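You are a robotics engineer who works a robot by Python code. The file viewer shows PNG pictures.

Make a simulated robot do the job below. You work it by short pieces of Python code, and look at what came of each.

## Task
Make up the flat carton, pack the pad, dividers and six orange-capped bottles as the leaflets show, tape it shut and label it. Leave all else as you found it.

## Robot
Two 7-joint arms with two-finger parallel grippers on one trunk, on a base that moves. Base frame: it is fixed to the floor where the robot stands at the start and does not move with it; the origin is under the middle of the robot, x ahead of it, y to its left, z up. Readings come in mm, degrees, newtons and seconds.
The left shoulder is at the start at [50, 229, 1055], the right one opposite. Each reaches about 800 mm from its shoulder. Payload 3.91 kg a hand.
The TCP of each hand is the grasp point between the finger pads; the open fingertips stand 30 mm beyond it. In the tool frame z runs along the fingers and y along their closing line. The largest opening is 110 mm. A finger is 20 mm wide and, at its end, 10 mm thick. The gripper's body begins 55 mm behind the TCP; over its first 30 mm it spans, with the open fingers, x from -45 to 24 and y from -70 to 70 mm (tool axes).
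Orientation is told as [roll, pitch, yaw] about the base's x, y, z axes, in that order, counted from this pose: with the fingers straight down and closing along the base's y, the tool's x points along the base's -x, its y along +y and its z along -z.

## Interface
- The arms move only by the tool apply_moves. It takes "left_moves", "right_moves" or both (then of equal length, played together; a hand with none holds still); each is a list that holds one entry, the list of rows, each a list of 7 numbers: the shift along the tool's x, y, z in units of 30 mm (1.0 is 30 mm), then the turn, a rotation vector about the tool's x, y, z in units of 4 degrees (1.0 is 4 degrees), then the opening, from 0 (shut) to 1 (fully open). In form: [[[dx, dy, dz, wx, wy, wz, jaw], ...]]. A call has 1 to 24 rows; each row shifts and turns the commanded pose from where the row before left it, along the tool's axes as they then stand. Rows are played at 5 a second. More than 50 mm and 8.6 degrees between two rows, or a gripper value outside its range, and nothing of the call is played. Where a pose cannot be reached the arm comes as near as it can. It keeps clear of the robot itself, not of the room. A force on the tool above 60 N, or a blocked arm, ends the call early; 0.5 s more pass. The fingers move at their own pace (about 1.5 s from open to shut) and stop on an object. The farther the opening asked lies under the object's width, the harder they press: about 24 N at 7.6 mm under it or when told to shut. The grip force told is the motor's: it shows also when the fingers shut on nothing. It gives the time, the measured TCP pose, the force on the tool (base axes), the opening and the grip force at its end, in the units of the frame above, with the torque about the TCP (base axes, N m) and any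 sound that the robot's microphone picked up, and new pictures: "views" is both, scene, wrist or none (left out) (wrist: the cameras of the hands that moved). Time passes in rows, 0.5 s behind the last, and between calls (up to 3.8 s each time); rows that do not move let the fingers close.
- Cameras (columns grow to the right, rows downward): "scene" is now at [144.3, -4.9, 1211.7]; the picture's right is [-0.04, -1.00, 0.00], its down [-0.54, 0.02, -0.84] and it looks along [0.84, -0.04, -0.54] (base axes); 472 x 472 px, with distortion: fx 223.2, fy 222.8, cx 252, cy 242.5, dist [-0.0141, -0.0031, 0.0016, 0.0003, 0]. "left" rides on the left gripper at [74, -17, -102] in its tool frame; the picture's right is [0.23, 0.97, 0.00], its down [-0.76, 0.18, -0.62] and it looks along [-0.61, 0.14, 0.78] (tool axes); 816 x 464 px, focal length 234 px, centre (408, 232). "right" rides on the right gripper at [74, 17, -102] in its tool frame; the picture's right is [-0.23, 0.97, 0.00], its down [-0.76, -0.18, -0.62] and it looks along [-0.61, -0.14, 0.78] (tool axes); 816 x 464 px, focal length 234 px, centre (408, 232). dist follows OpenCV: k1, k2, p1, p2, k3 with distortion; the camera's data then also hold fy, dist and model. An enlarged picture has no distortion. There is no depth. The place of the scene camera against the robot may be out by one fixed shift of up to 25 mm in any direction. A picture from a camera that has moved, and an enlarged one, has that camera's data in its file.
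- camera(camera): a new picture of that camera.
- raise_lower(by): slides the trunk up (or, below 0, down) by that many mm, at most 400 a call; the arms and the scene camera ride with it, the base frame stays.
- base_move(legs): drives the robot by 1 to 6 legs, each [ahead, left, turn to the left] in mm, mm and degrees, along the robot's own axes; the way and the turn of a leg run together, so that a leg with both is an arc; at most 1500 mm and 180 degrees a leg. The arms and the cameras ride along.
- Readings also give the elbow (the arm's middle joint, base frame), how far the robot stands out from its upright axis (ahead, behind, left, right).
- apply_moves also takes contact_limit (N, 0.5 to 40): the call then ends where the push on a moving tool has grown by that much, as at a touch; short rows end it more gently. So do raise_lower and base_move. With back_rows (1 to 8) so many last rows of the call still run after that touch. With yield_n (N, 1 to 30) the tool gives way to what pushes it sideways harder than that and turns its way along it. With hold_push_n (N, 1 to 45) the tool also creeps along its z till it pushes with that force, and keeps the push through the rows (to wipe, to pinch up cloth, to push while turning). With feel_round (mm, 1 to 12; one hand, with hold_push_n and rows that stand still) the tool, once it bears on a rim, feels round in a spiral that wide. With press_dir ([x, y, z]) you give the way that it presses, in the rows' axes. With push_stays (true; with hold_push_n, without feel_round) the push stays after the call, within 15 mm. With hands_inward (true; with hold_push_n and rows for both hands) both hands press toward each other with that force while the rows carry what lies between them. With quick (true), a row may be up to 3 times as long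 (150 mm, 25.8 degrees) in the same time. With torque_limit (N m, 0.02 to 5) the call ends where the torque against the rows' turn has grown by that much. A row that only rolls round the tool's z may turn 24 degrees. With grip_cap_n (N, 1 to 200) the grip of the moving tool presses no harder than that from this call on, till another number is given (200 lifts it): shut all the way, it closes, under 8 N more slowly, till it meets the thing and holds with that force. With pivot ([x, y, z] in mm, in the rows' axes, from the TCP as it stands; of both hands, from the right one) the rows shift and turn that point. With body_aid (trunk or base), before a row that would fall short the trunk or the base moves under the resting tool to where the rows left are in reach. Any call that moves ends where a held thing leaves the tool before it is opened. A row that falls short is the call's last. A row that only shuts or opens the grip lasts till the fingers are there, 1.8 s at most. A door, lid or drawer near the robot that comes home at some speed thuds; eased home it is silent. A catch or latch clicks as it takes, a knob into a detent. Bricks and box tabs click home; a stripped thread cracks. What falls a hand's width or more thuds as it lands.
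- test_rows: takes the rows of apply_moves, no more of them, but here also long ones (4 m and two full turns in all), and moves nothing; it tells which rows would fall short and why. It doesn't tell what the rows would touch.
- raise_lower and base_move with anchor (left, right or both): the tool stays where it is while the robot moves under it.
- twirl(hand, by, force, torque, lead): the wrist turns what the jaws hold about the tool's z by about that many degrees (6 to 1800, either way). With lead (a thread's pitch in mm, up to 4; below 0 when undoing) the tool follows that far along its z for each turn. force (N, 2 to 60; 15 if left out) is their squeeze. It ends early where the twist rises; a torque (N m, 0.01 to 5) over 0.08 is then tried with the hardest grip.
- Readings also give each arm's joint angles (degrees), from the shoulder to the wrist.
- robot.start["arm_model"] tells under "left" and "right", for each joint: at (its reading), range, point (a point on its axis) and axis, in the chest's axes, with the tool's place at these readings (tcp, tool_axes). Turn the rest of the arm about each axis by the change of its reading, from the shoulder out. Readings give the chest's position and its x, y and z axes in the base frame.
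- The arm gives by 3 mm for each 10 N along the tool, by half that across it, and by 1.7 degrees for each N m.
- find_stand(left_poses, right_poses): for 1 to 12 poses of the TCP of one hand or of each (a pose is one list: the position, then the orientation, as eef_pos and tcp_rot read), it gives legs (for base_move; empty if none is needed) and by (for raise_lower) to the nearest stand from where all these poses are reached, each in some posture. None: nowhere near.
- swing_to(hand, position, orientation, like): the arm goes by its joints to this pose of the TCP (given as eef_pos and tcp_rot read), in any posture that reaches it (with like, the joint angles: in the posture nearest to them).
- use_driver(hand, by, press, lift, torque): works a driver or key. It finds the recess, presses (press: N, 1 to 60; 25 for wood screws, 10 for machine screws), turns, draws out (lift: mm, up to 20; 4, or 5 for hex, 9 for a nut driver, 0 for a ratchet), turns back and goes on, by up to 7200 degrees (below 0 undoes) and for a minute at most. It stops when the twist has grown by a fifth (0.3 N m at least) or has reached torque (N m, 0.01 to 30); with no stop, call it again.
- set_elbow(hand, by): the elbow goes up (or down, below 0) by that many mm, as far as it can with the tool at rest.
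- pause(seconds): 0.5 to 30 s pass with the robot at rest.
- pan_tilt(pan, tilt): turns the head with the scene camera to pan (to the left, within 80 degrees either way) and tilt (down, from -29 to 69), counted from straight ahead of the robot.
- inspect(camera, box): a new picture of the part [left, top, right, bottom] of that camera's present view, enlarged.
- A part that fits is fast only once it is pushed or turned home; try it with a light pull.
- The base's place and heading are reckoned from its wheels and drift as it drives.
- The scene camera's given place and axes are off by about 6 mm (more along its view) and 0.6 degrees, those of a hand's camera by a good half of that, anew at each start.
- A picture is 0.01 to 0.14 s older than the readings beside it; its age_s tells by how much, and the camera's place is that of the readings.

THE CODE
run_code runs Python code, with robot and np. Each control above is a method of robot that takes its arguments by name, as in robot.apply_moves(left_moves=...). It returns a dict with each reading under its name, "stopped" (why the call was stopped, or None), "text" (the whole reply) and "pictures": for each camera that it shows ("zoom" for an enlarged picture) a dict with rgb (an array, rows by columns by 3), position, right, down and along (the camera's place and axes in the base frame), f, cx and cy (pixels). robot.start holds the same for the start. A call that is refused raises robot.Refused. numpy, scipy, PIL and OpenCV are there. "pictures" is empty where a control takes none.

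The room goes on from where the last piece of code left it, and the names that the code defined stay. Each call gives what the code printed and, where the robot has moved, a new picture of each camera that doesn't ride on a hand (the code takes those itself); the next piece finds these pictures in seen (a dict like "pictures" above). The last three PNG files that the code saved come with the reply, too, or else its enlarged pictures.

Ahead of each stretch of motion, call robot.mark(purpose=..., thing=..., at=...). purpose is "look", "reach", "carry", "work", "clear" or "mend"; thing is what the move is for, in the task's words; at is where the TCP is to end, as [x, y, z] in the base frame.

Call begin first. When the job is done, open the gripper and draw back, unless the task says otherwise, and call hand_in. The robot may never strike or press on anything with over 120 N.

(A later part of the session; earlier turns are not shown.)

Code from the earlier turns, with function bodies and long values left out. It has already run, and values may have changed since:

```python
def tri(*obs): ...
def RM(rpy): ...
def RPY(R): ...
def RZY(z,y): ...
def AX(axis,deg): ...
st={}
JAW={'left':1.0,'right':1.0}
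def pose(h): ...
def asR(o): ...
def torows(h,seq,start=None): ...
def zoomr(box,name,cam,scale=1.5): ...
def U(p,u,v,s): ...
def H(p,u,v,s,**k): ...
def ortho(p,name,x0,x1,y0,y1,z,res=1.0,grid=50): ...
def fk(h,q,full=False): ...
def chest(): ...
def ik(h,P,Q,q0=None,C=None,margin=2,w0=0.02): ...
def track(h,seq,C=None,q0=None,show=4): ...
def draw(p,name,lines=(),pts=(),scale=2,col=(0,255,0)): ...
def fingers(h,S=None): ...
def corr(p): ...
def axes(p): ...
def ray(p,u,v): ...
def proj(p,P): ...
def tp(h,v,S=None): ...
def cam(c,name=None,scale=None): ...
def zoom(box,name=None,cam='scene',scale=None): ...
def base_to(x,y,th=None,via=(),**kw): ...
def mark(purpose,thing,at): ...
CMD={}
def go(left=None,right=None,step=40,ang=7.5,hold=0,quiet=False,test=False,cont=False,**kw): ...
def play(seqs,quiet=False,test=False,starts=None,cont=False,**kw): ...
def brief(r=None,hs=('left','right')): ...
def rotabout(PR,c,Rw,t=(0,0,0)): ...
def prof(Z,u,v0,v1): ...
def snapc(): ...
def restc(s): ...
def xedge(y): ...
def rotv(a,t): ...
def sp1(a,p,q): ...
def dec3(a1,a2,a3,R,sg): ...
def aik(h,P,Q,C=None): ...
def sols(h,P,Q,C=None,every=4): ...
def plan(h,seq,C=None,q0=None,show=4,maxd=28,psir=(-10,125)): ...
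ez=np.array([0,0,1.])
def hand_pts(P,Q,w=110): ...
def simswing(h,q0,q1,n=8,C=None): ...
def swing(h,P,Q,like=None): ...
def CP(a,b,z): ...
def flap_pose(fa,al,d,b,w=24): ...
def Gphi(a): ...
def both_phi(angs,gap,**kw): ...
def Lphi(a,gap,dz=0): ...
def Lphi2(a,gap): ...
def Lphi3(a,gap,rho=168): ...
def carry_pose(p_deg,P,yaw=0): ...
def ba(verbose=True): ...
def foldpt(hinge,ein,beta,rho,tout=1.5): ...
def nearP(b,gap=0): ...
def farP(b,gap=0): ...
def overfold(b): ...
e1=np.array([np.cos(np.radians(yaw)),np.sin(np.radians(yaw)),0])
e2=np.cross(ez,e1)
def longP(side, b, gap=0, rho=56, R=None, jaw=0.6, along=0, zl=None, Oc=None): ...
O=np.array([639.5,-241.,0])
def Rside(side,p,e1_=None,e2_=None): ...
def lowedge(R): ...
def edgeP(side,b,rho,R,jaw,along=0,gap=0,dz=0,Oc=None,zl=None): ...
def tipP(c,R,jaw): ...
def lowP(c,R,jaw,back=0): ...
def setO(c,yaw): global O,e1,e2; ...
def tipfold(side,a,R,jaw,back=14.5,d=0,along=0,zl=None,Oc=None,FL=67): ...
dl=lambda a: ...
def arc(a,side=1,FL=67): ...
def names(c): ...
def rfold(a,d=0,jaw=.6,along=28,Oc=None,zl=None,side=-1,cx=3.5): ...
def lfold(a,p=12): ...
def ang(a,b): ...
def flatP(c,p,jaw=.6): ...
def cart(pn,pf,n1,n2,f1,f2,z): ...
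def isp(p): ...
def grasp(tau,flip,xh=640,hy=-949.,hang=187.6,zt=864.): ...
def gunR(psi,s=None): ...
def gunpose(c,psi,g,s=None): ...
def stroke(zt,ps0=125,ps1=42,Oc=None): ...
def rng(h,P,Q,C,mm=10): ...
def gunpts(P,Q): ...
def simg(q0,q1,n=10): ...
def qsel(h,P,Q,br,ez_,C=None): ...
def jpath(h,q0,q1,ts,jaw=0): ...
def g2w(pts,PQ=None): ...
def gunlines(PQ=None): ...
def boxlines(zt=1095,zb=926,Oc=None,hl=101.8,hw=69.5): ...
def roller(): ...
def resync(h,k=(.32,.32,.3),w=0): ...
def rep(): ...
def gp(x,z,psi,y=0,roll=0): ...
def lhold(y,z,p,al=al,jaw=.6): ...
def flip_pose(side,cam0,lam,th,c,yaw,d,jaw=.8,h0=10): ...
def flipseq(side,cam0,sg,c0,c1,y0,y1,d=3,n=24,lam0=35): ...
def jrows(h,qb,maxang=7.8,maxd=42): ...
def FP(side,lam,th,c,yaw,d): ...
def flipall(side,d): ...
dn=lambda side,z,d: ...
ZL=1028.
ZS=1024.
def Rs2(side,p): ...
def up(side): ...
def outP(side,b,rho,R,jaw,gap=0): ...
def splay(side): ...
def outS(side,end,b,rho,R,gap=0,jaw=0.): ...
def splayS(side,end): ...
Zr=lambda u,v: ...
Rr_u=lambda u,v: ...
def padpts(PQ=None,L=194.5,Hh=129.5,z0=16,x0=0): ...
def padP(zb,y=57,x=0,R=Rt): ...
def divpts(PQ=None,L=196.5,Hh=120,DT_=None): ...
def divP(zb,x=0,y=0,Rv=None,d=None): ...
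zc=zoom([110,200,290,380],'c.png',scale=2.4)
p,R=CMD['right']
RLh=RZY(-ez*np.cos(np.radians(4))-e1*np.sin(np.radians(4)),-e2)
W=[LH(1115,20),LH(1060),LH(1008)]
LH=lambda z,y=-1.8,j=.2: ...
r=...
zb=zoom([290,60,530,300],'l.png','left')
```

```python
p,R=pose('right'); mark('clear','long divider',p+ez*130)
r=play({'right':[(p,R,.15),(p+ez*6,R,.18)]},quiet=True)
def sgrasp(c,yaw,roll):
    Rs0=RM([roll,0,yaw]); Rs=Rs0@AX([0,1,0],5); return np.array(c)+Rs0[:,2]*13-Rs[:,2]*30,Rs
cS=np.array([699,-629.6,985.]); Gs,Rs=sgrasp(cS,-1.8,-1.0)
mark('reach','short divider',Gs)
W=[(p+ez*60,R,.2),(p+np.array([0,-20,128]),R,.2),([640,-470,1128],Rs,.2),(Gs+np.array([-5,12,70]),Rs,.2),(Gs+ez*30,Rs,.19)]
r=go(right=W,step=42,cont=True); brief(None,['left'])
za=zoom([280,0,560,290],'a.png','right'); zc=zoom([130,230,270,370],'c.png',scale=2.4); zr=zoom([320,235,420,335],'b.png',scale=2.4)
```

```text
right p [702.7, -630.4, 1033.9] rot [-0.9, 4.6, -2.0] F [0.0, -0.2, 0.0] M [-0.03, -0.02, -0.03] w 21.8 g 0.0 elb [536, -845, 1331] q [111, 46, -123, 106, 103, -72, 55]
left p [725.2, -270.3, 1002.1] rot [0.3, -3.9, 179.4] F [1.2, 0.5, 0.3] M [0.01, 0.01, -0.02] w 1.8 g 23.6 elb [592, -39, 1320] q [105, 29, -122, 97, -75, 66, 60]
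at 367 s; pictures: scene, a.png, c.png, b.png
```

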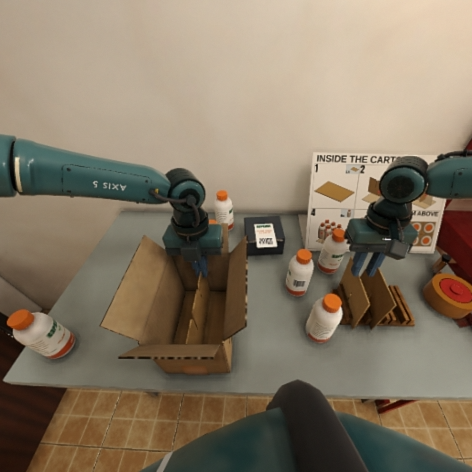

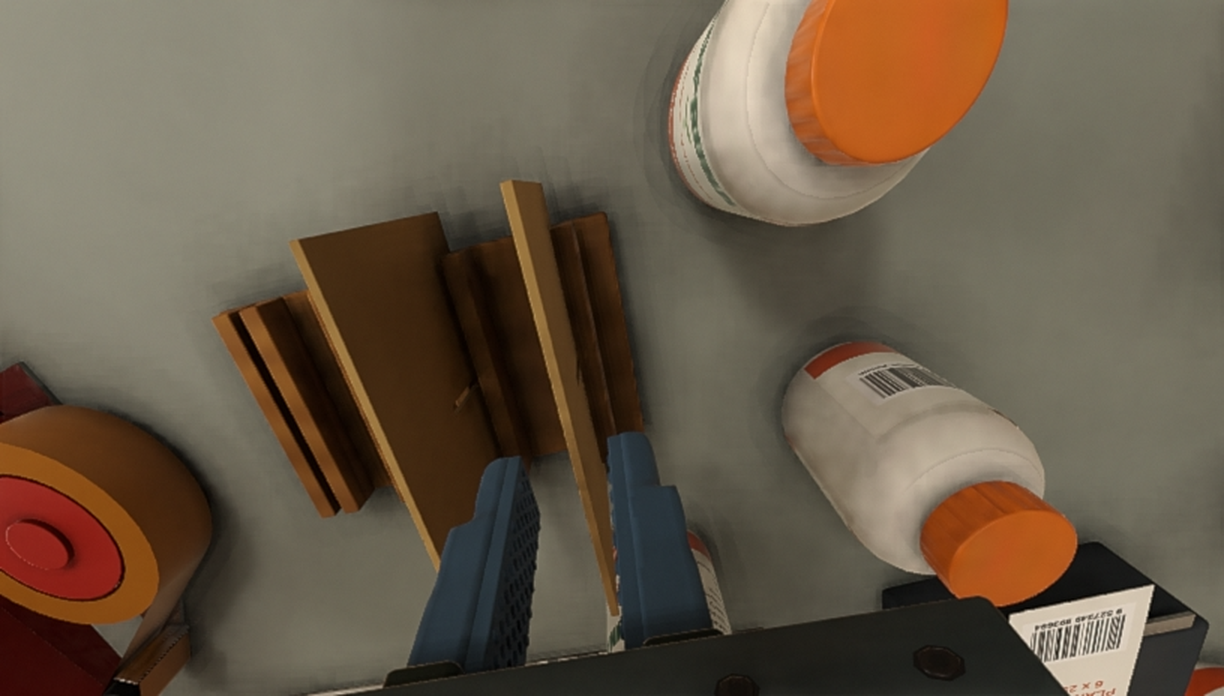

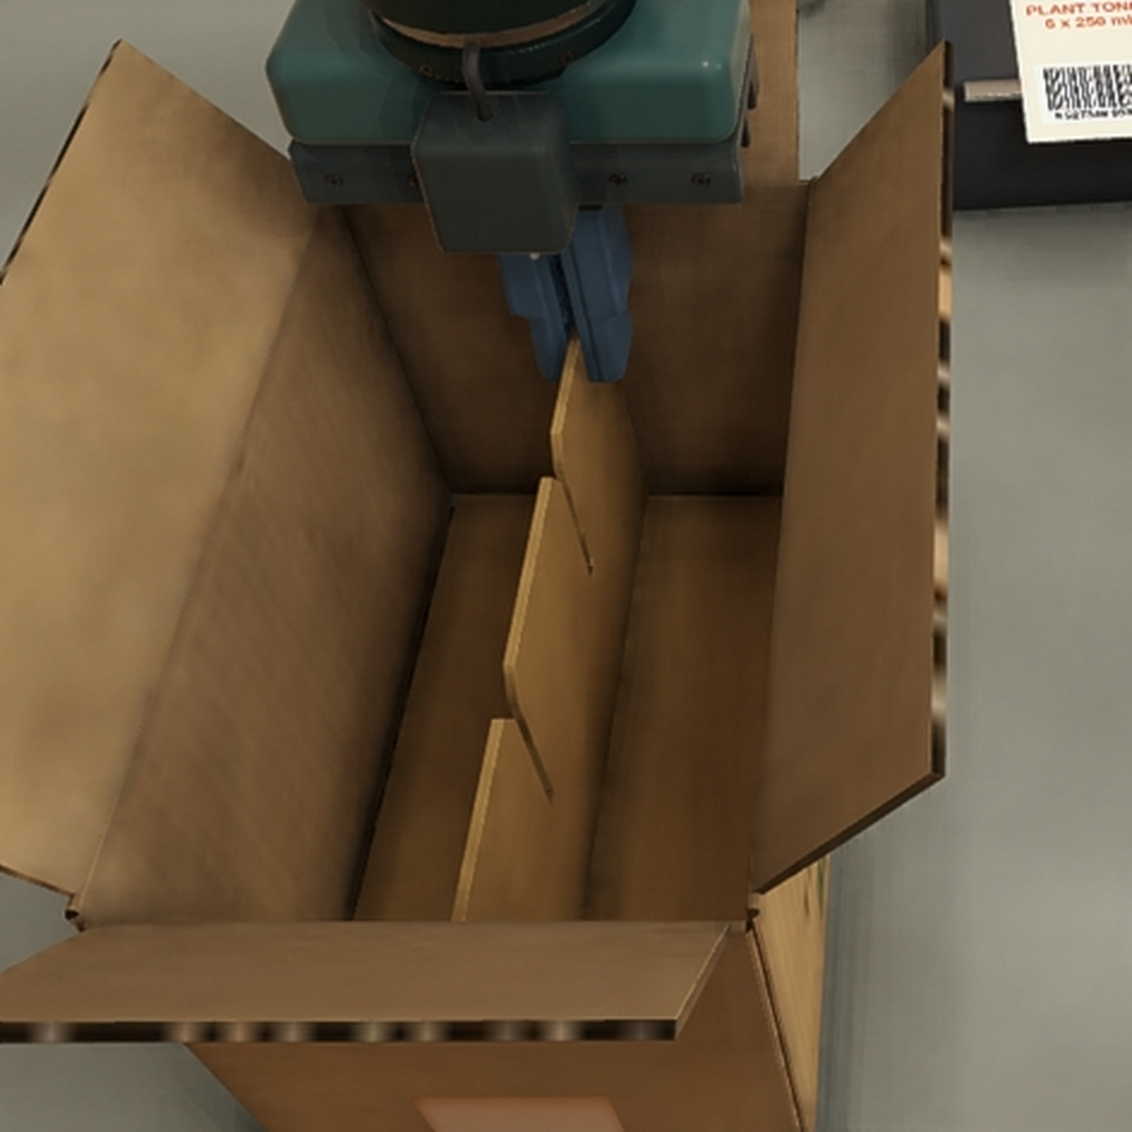

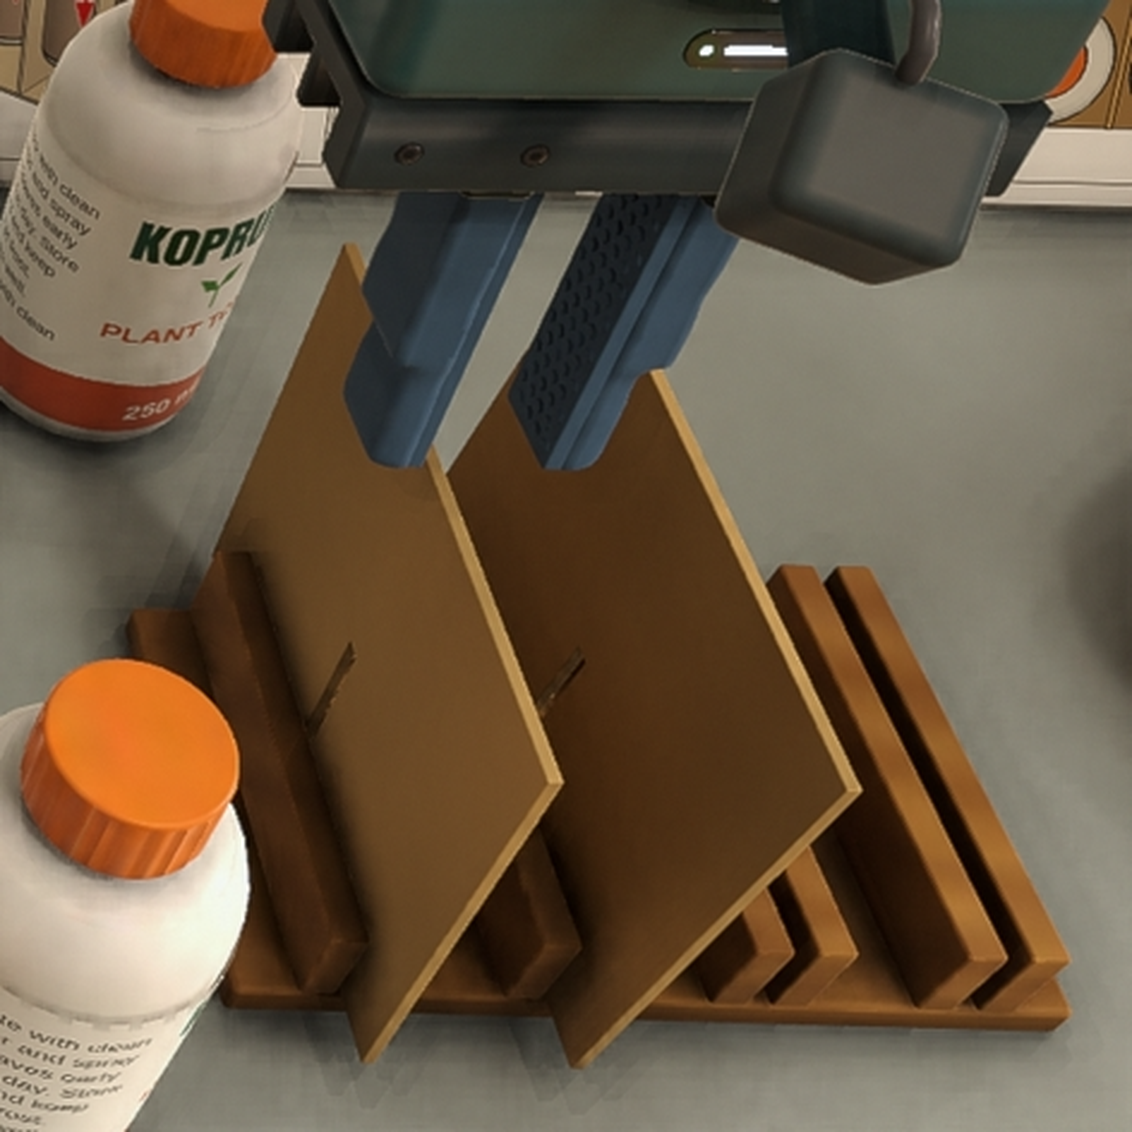

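```python
for n,(u,v) in dict(fs_end=(591,572),ns_end=(551,800),fV1=(556,431),fV2=(547,479),nV1=(508,665),nV2=(498,719),bot=(640,520),bot2=(586,900)).items(): print(n,H(zc,u,v,2.4,y=-270.4-(1.5 if 'end' in n or 'bot' in n else 0))-O,H(zc,u,v,2.4,z=986)-O if 'V' in n else '')
print(tri(U(za,507,182,1.5),U(zr,553,783,2.4)),tri(U(za,614,612,1.5),U(zr,349,244,2.4)),tri(U(za,296,242,1.5),U(zr,853,792,2.4)),tri(U(za,541,184,1.5),U(zr,369,1062,2.4)))
print(H(za,507,182,1.5,z=985),H(za,614,612,1.5,z=985),H(zr,352,645,2.4,y=-630))
cart(zc,zc,(73,915),(753,914),(73,915),(812,179),ZL) if False else print(H(zc,73,915,2.4,z=ZL)-O,H(zc,753,914,2.4,z=ZL)-O,H(zc,812,179,2.4,z=ZL+1)-O)
```

```text
fs_end [ 31.2  -1.9 935.2] 
ns_end [-36.7  -1.9 937.7] 
fV1 [ 39.9  -0.4 993.7] [ 45.1   1.8 986. ]
fV2 [ 25.   -0.4 993.5] [ 29.8   1.7 986. ]
nV1 [-28.9  -0.4 996.2] [-23.6   2.5 986. ]
nV2 [-42.4  -0.4 995.9] [-37.6   2.4 986. ]
bot [ 82.1  -1.9 880. ] 
bot2 [-39.7  -1.9 877.5] 
(array([ 633.6, -626.9,  985.4]), [0.3, 0.3]) (array([ 766.2, -632.5,  982.9]), [0.4, 0.4]) (array([ 631.8, -681.5,  984.9]), [0.3, 0.3]) (array([ 633.3, -631.5,  865.6]), [0.0, 0.0])
[ 633.4 -627.2  985. ] [ 763.9 -632.1  985. ] [ 700.1 -630.   925.9]
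[ -98.6   68.3 1028. ] [ -99.4  -68.3 1028. ] [  98.8  -68.1 1029. ]
at 367 s; pictures: none, as the robot has not moved
```

```python
z5=zoom([185,262,215,292],'a.png',scale=2); draw(z5,'a.png',fingers('left')+[[O+e1*x+e2*-.4+ez*z for x in(-98,98)] for z in(985,990)],scale=2)
```

```text
at 367 s; pictures: a.png
```

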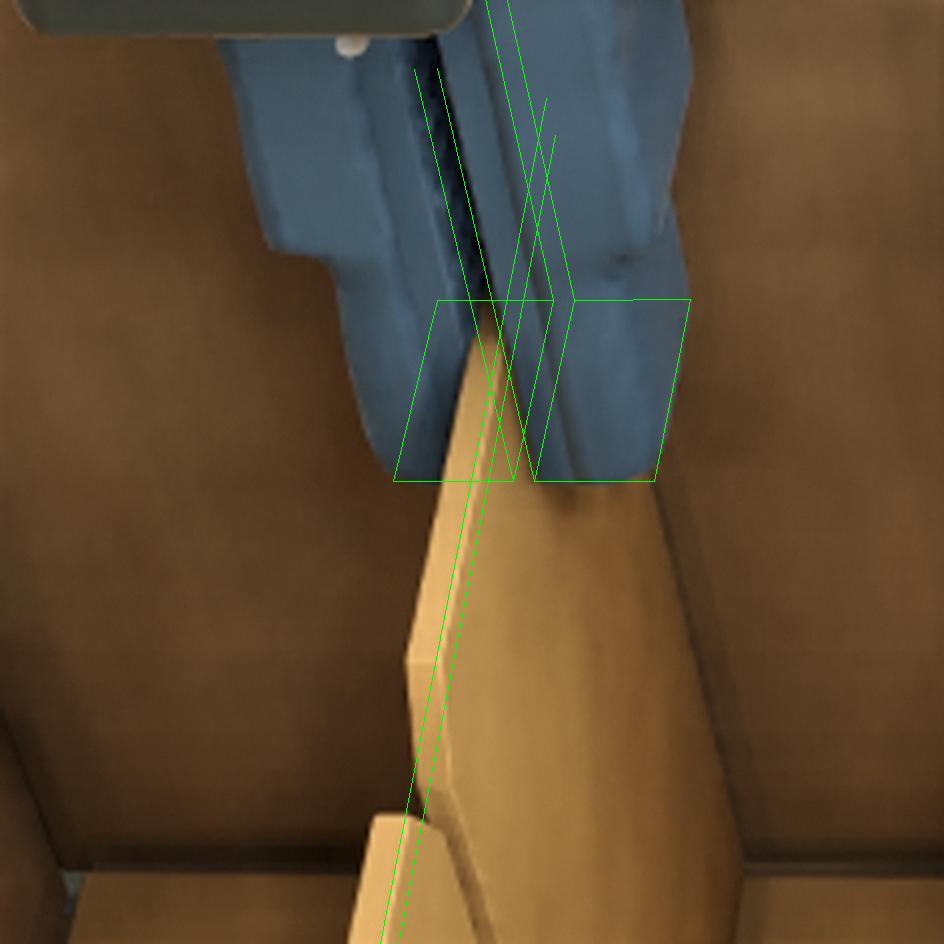

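```python
cS=np.array([698.7,-629.7,985.3]); Gs,Rs=sgrasp(cS,-2.1,-1.0)
r=go(right=[(Gs,Rs,.17)],step=16)
r=go(right=[(Gs,Rs,0)],cont=True)
def holdT(c):
    P,Q=pose('right'); c_=c+Q[:,1]*((P-c)@Q[:,1]); return (Q.T@(c_-P),AX([0,1,0],-5))
DS=holdT(cS); print(DS[0])
Rv90=RZY(-ez,-e1); print(RPY(Rv90))
sP=lambda zb,x,y=0:divP(zb,x,y,Rv90,DS)
mark('carry','short divider',sP(870,-33)[0])
W=[(Gs+np.array([-3,5,140]),Rs@AX([0,0,1],-12),0),([640,-480,1228],RM([0,5,55]),0),sP(1098,-36,-25),sP(1085,-33.5,0),sP(1036,-33,.5)]
_=go(right=[(Gs+ez*40,Rs,0)]+W+[sP(870,-33)],cont=True,test=True)
r=go(right=[(Gs+ez*40,Rs,0)],cont=True,step=18)
r=go(right=W,cont=True,step=40,ang=8)
spts=lambda:divpts(L=129.5,DT_=DS)
zc=zoom([130,230,270,370],'c.png',scale=2.4); draw(zc,'c.png',[spts()]+boxlines(zt=ZS,zb=866.7,hl=99.2,hw=66.9)[:1],scale=2.4)
za=zoom([280,60,560,300],'a.png','right'); draw(za,'a.png',[spts(),[O+e1*-33+ez*z for z in(990,930)]]+boxlines(zt=ZS,zb=866.7,hl=99.2,hw=66.9)[:1],scale=1.5)
```

```text
right p [701.4, -628.5, 1000.8] rot [-0.8, 5.1, -2.0] F [0.8, -0.2, -0.2] M [-0.01, 0.02, -0.01] w 18.9 g 0.1 elb [544, -841, 1311] q [106, 45, -124, 105, 100, -69, 56]
right p [700.0, -629.4, 1001.0] rot [-1.5, 5.0, -2.1] F [-0.7, -1.7, 0.4] M [-0.26, 0.02, 0.0] w 2.3 g 24.2 elb [545, -840, 1315] q [107, 44, -124, 105, 100, -70, 56]
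[-0.1  0.  15.8]
[ 0.   0.  89.7]
every row is in reach
right p [699.9, -626.2, 1042.2] rot [-1.0, 5.0, -1.9] F [-0.3, 0.9, -0.8] M [0.01, 0.01, 0.0] w 1.9 g 23.6 elb [534, -842, 1331] q [112, 46, -123, 106, 104, -73, 55]
right p [609.7, -265.8, 1171.1] rot [0.2, 4.8, 89.9] F [0.1, 0.1, -0.3] M [0.0, -0.03, -0.01] w 1.9 g 23.6 elb [590, -550, 1383] q [116, -12, -96, 80, 117, -88, 0]
at 373 s; pictures: scene, c.png, a.png
```

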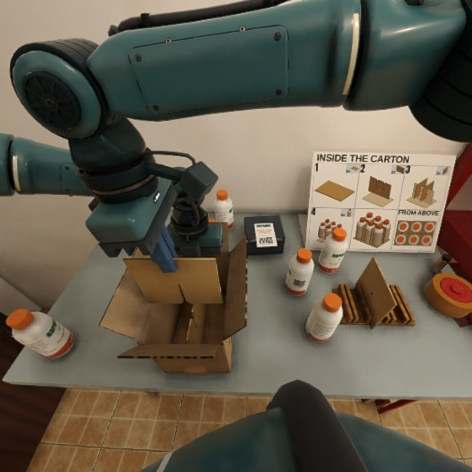

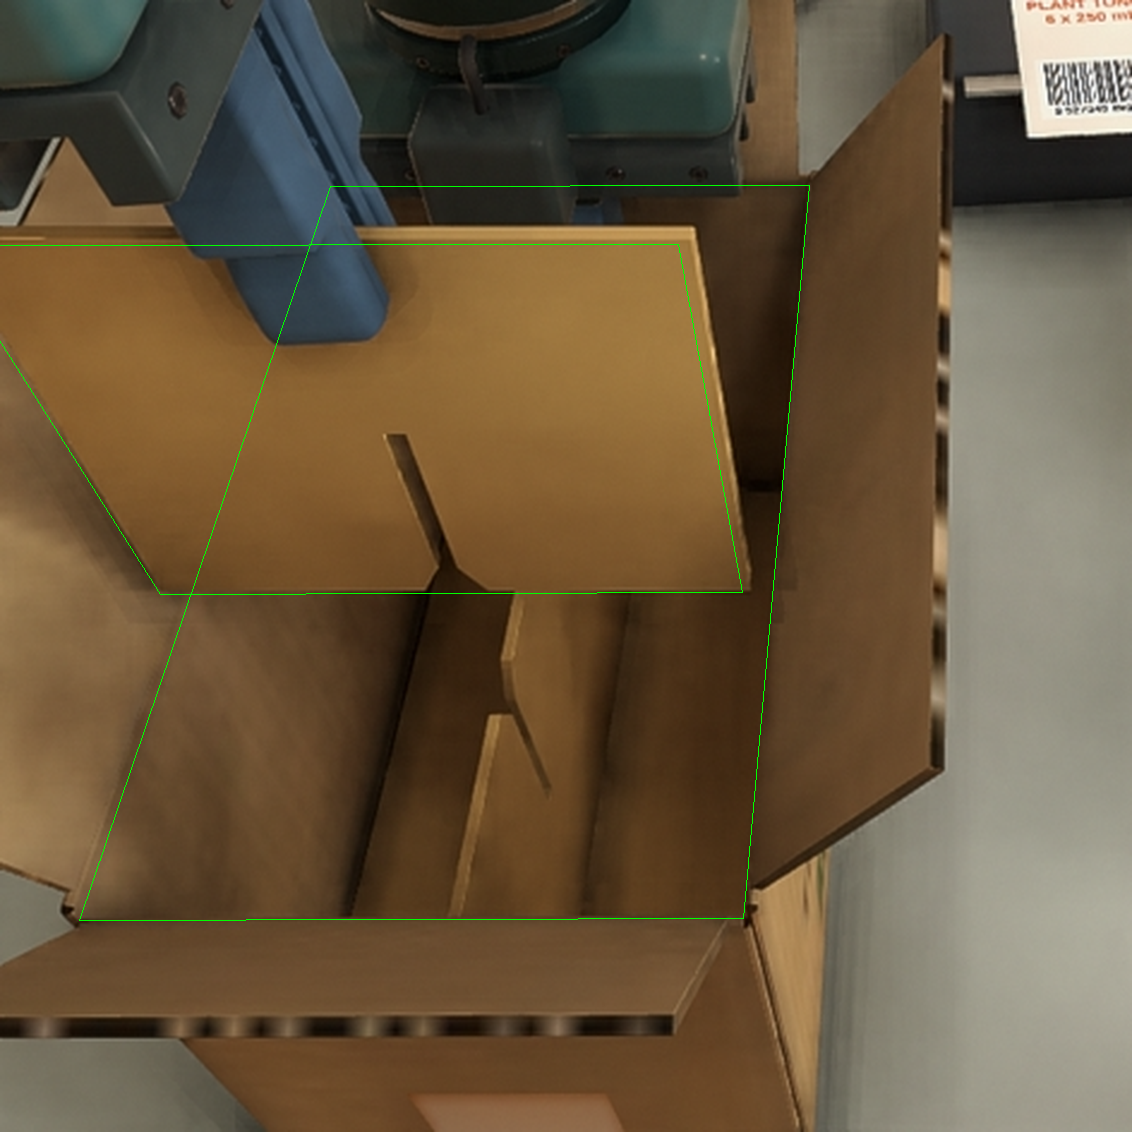

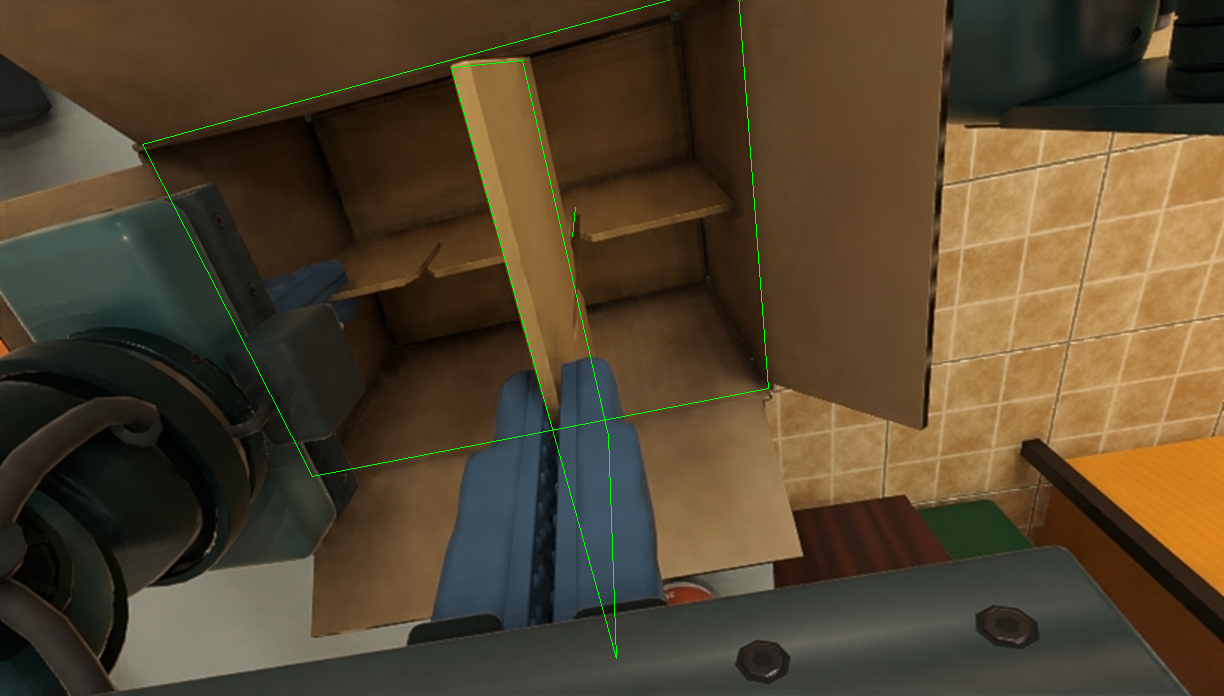

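```python
import inspect as _ins
print(CMD, JAW)
print(pose('left'),pose('right'))
```

```text
{'left': (array([ 726.4, -272.2, 1003.9]), array([[ 1. , -0. , -0.1],
       [-0. , -1. ,  0. ],
       [-0.1, -0. , -1. ]])), 'right': (array([ 609.3, -268. , 1171.7]), array([[-0. , -1. , -0. ],
       [-1. ,  0. , -0.1],
       [ 0.1,  0. , -1. ]]))} {'left': 0.0, 'right': 0.0}
(array([ 725.1, -270.1, 1002.2]), array([[ 1. , -0. , -0.1],
       [-0. , -1. , -0. ],
       [-0.1,  0. , -1. ]])) (array([ 609.7, -265.8, 1171.1]), array([[-0. , -1. , -0. ],
       [-1. ,  0. , -0.1],
       [ 0.1,  0. , -1. ]]))
at 373 s; pictures: none, as the robot has not moved
```

```python
np.set_printoptions(precision=2,suppress=True)
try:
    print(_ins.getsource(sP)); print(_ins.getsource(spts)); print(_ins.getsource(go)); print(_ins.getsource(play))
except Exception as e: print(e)
print(DS)
pts=spts(); print(np.array(pts))
print(sP(1036,-33,.5))
p=cam('right','r0'); p=cam('scene','s0'); p=cam('left','l0')
```

```text
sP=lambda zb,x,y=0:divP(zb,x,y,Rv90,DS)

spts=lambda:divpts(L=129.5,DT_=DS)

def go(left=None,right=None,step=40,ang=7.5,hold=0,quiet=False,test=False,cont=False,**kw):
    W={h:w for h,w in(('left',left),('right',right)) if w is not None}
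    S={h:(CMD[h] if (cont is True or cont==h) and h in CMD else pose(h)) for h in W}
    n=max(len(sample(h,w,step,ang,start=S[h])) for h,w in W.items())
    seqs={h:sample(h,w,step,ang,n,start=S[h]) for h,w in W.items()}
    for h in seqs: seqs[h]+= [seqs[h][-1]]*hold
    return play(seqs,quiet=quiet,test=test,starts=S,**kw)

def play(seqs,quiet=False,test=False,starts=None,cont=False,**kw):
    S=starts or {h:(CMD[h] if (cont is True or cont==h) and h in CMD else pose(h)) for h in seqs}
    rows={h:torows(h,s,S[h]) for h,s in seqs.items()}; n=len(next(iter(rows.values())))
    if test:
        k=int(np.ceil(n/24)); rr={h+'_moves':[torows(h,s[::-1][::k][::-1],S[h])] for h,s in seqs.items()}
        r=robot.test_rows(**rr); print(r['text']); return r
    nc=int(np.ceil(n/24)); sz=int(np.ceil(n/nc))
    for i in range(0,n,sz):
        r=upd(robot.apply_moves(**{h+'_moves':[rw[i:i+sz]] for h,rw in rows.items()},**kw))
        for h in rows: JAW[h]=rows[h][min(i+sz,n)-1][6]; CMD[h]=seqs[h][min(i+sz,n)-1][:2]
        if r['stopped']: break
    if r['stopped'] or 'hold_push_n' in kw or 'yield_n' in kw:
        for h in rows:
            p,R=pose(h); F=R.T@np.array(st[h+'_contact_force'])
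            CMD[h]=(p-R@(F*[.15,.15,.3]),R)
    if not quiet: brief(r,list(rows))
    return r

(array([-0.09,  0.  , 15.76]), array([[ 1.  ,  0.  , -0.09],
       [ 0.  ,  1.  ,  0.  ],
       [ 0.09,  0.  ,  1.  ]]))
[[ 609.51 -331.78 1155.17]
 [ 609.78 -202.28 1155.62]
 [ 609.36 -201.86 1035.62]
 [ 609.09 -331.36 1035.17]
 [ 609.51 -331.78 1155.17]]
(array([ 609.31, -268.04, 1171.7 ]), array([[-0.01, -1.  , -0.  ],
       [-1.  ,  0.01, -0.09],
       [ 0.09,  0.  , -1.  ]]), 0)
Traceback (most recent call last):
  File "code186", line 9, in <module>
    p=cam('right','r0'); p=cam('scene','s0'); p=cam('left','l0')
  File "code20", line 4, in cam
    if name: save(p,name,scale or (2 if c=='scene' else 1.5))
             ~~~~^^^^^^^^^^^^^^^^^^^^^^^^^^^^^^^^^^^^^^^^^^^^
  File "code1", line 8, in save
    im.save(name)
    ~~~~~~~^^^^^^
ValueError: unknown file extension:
at 373 s; pictures: none, as the robot has not moved
```

```python
pr=cam('right','r0.png'); ps=cam('scene','s0.png'); pl=cam('left','l0.png')
```

```text
at 373 s; pictures: r0.png, s0.png, l0.png
```

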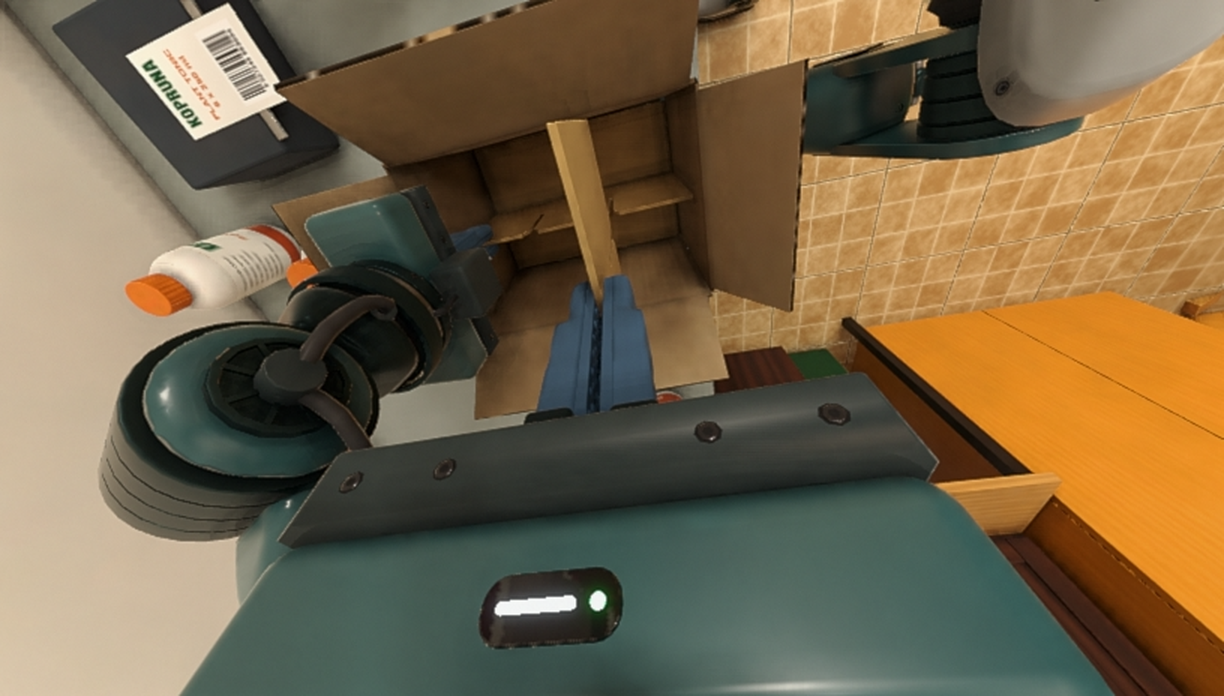

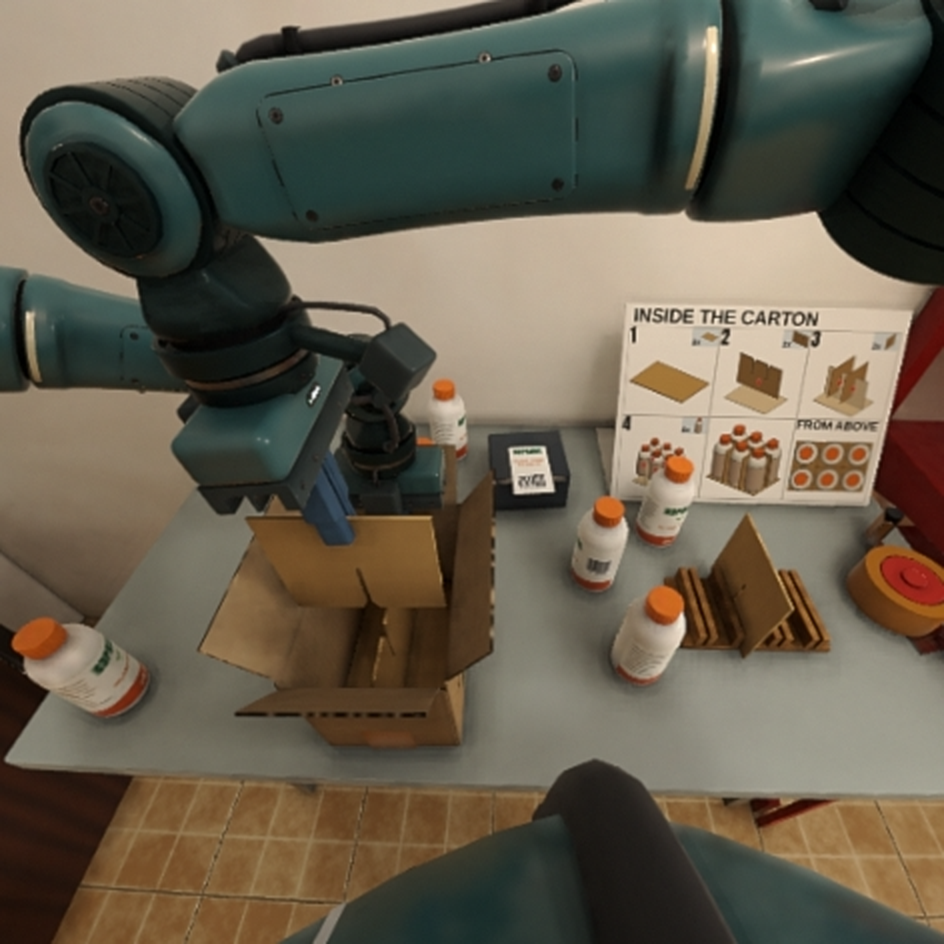

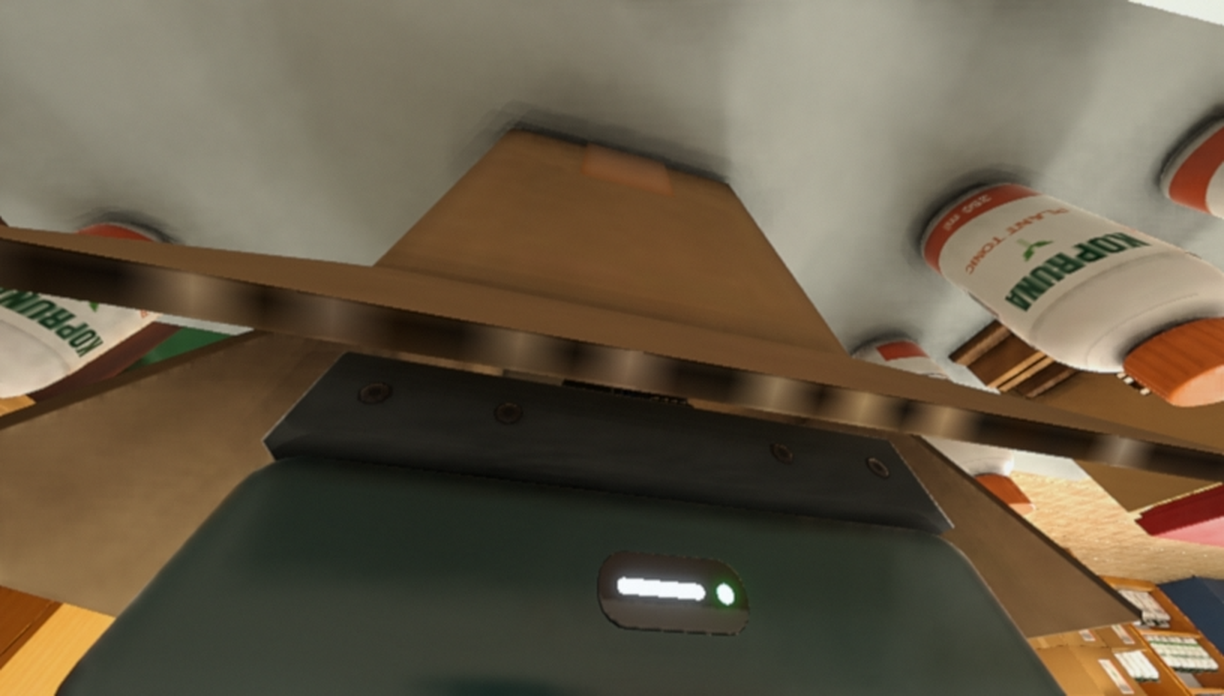

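```python
z=zoom([100,230,260,390])
f=lambda a,b,zz:O+e1*a+e2*b+ez*zz
rim=[f(a*99.2,b*66.9,1028) for a,b in((1,1),(1,-1),(-1,-1),(-1,1),(1,1))]
ld=[f(-98,.5,990),f(98,.5,990)]
draw(z,'a.png',[spts(),rim,ld,[f(-33,-66.9,1028),f(-33,66.9,1028)]],[f(-33,.5,990)],scale=2)
z2=zoom([290,20,510,230],cam='right')
draw(z2,'b.png',[spts(),rim,ld,[f(-33,-66.9,1028),f(-33,66.9,1028)]],[f(-33,.5,990)],scale=1.6)
print(O,e1,st['right_contact_force'],st['left_contact_force'])
```

```text
[ 642.3 -270.     0. ] [ 1.   -0.01  0.  ] [0.1, 0.1, -0.3] [0.0, -0.3, 0.0]
at 373 s; pictures: a.png, b.png
```

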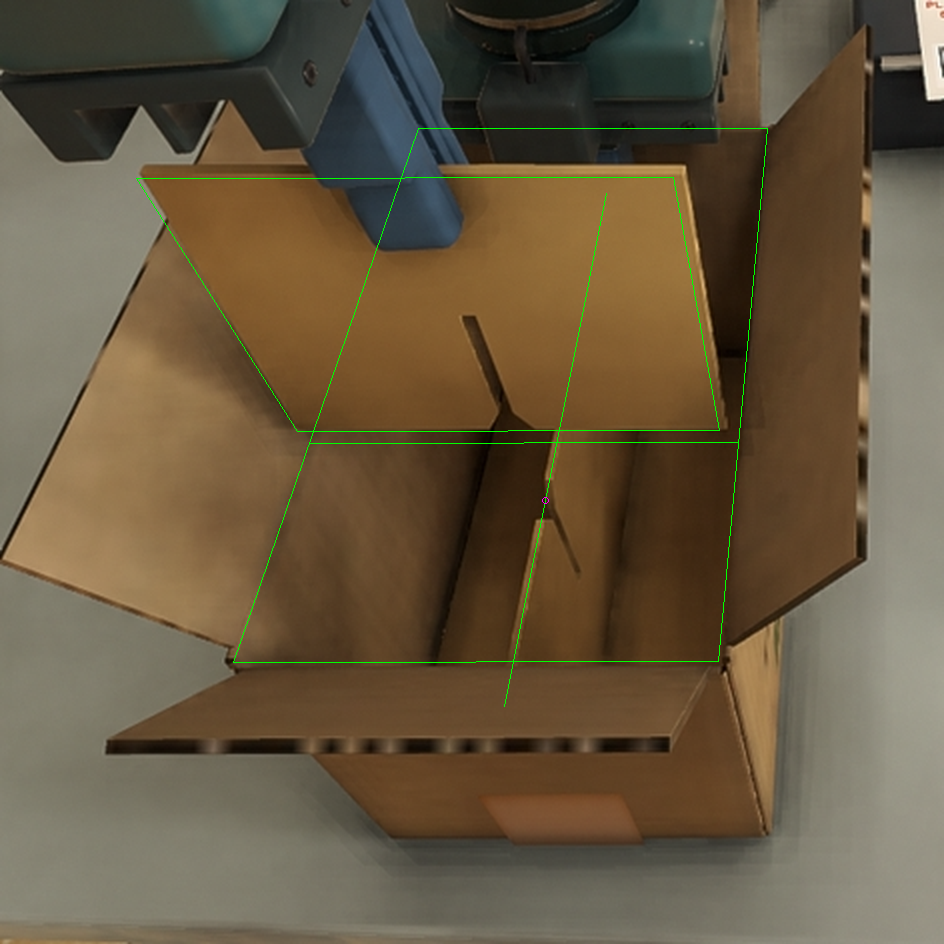

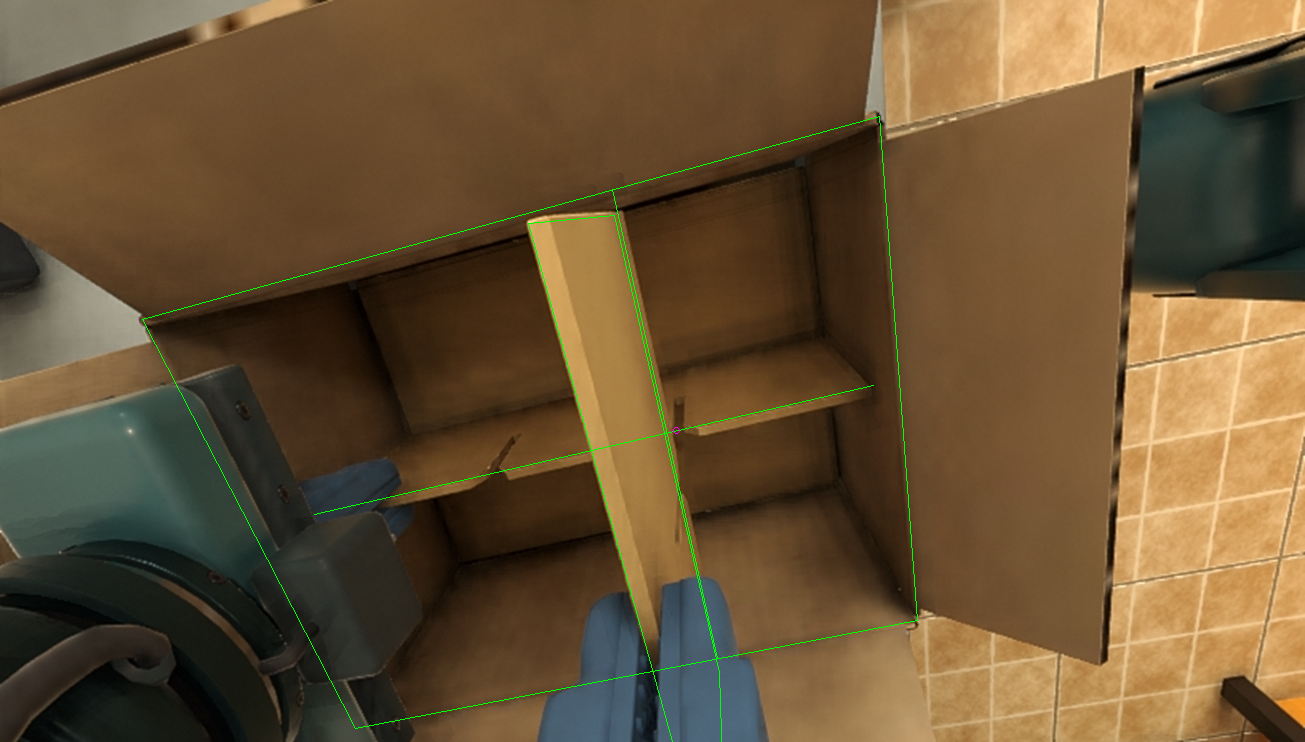

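```python
mark('carry','short divider',sP(870.5,-33,1.7)[0])
r=go(right=[sP(972,-33,1.7)],step=12,contact_limit=3.5)
z=zoom([100,230,260,390])
draw(z,'a.png',[spts(),rim,ld],[f(-33,.5,990)],scale=2)
z2=zoom([290,20,510,230],cam='right')
draw(z2,'b.png',[spts(),rim,ld],[f(-33,.5,990)],scale=1.6)
brief()
```

```text
right p [609.8, -269.7, 1107.3] rot [0.3, 5.4, 89.3] F [-0.6, 0.4, 0.4] M [0.02, -0.03, 0.03] w 1.9 g 23.9 elb [598, -543, 1363] q [111, -13, -103, 84, 114, -81, 2]
left p [725.0, -270.1, 1002.2] rot [0.3, -3.9, 179.4] F [0.0, -0.8, -0.3] M [0.02, -0.01, 0.04] w 1.8 g 24.2 elb [594, -38, 1316] q [105, 29, -122, 97, -75, 66, 60]
right p [609.8, -269.7, 1107.3] rot [0.3, 5.4, 89.3] F [-0.6, 0.4, 0.4] M [0.02, -0.03, 0.03] w 1.9 g 23.9 elb [598, -543, 1363] q [111, -13, -103, 84, 114, -81, 2]
at 376 s; pictures: scene, a.png, b.png
```

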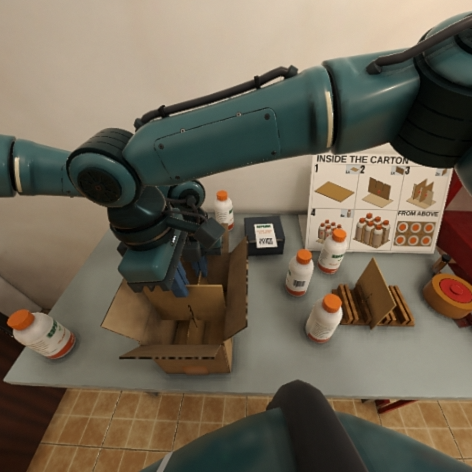

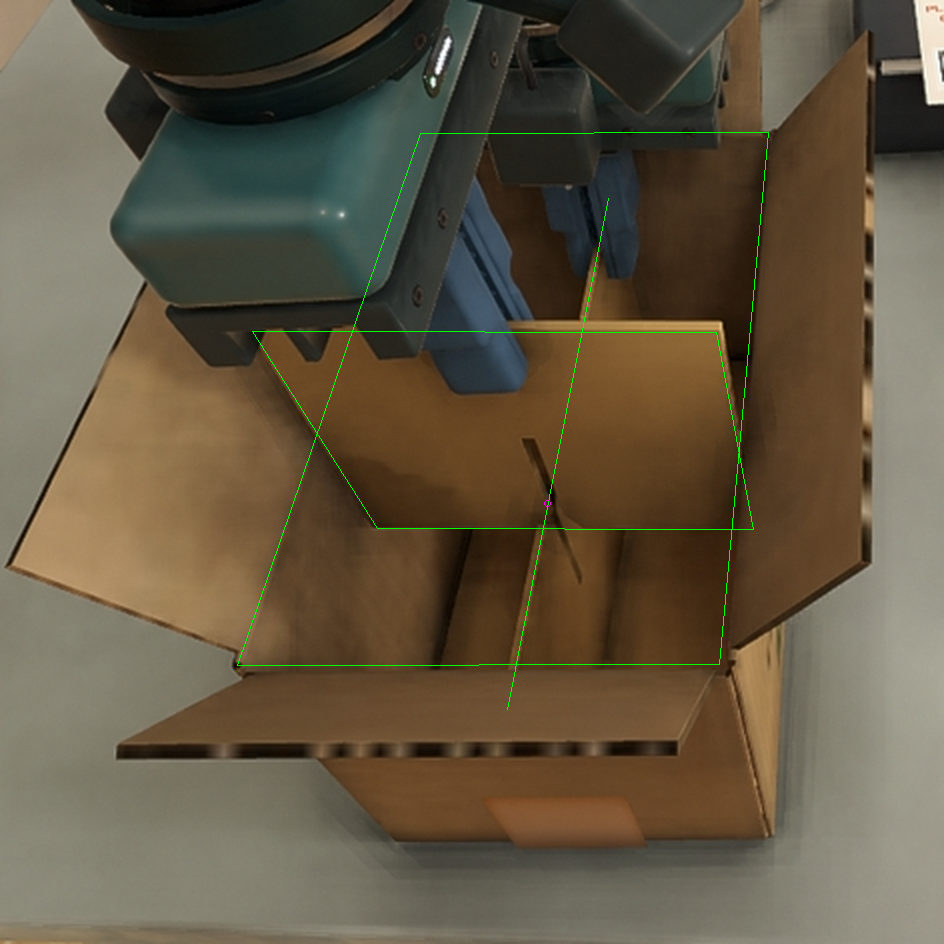

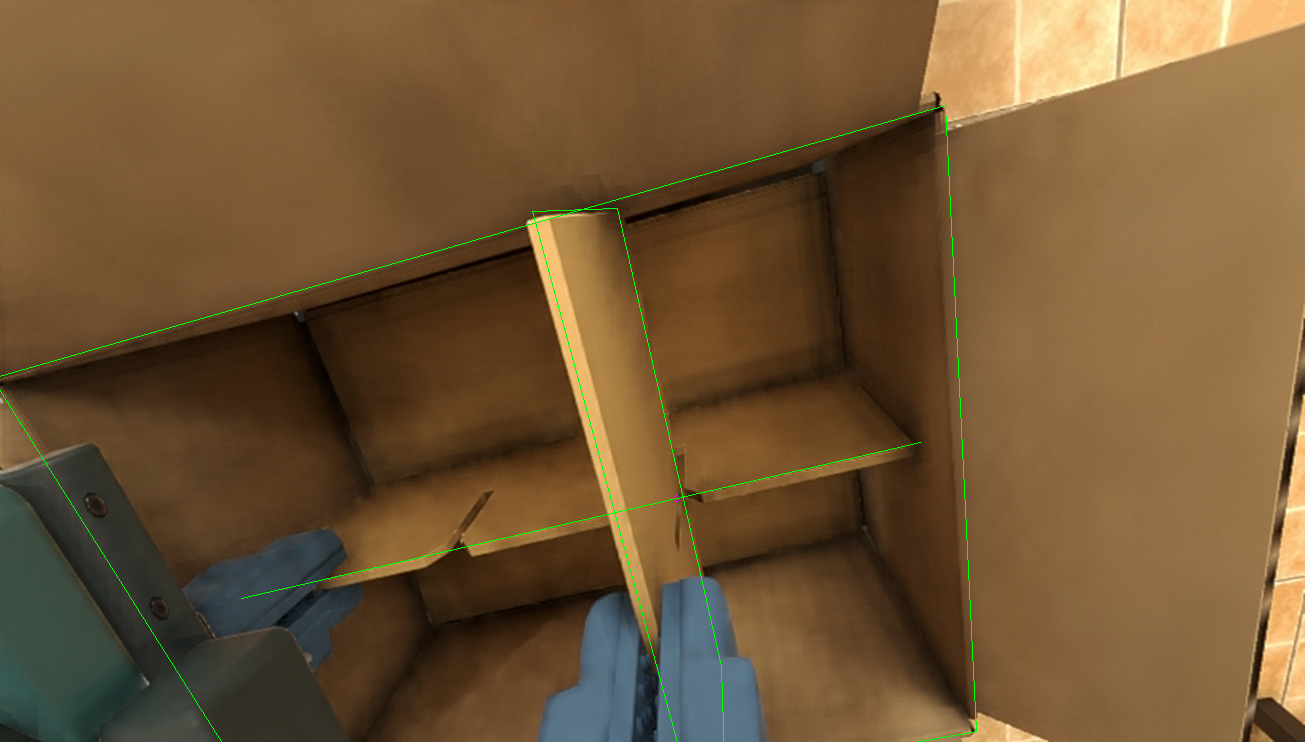

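```python
r=go(right=[sP(950,-33,3.0),sP(871.5,-33,3.0)],step=12,cont=True,contact_limit=4)
z=zoom([100,230,260,390])
draw(z,'a.png',[spts(),rim,ld],[f(-33,.5,990)],scale=2)
z2=zoom([200,0,620,260],cam='right')
draw(z2,'b.png',[spts(),rim,ld],[f(-33,.5,990)],scale=1.6)
brief(); print(spts())
```

```text
STOPPED: stopped in row 9 (right hand): the force on the tool changed by as much as was asked; the commanded pose now l
right p [608.9, -267.7, 1019.9] rot [0.3, 5.2, 89.4] F [0.4, 0.8, 1.3] M [-0.01, -0.03, -0.03] w 1.9 g 23.6 elb [607, -533, 1316] q [103, -16, -111, 83, 107, -73, 4]
left p [724.9, -270.3, 1002.1] rot [0.3, -4.0, 179.7] F [-0.4, -1.0, 0.6] M [-0.06, 0.05, 0.07] w 1.8 g 24.1 elb [595, -40, 1317] q [104, 29, -122, 97, -75, 66, 60]
right p [608.9, -267.7, 1019.9] rot [0.3, 5.2, 89.4] F [0.4, 0.8, 1.3] M [-0.01, -0.03, -0.03] w 1.9 g 23.6 elb [607, -533, 1316] q [103, -16, -111, 83, 107, -73, 4]
[[ 608.1  -333.79 1004.43]
 [ 609.51 -204.3  1003.98]
 [ 608.88 -204.71  883.98]
 [ 607.47 -334.2   884.43]
 [ 608.1  -333.79 1004.43]]
at 381 s; pictures: scene, a.png, b.png
```

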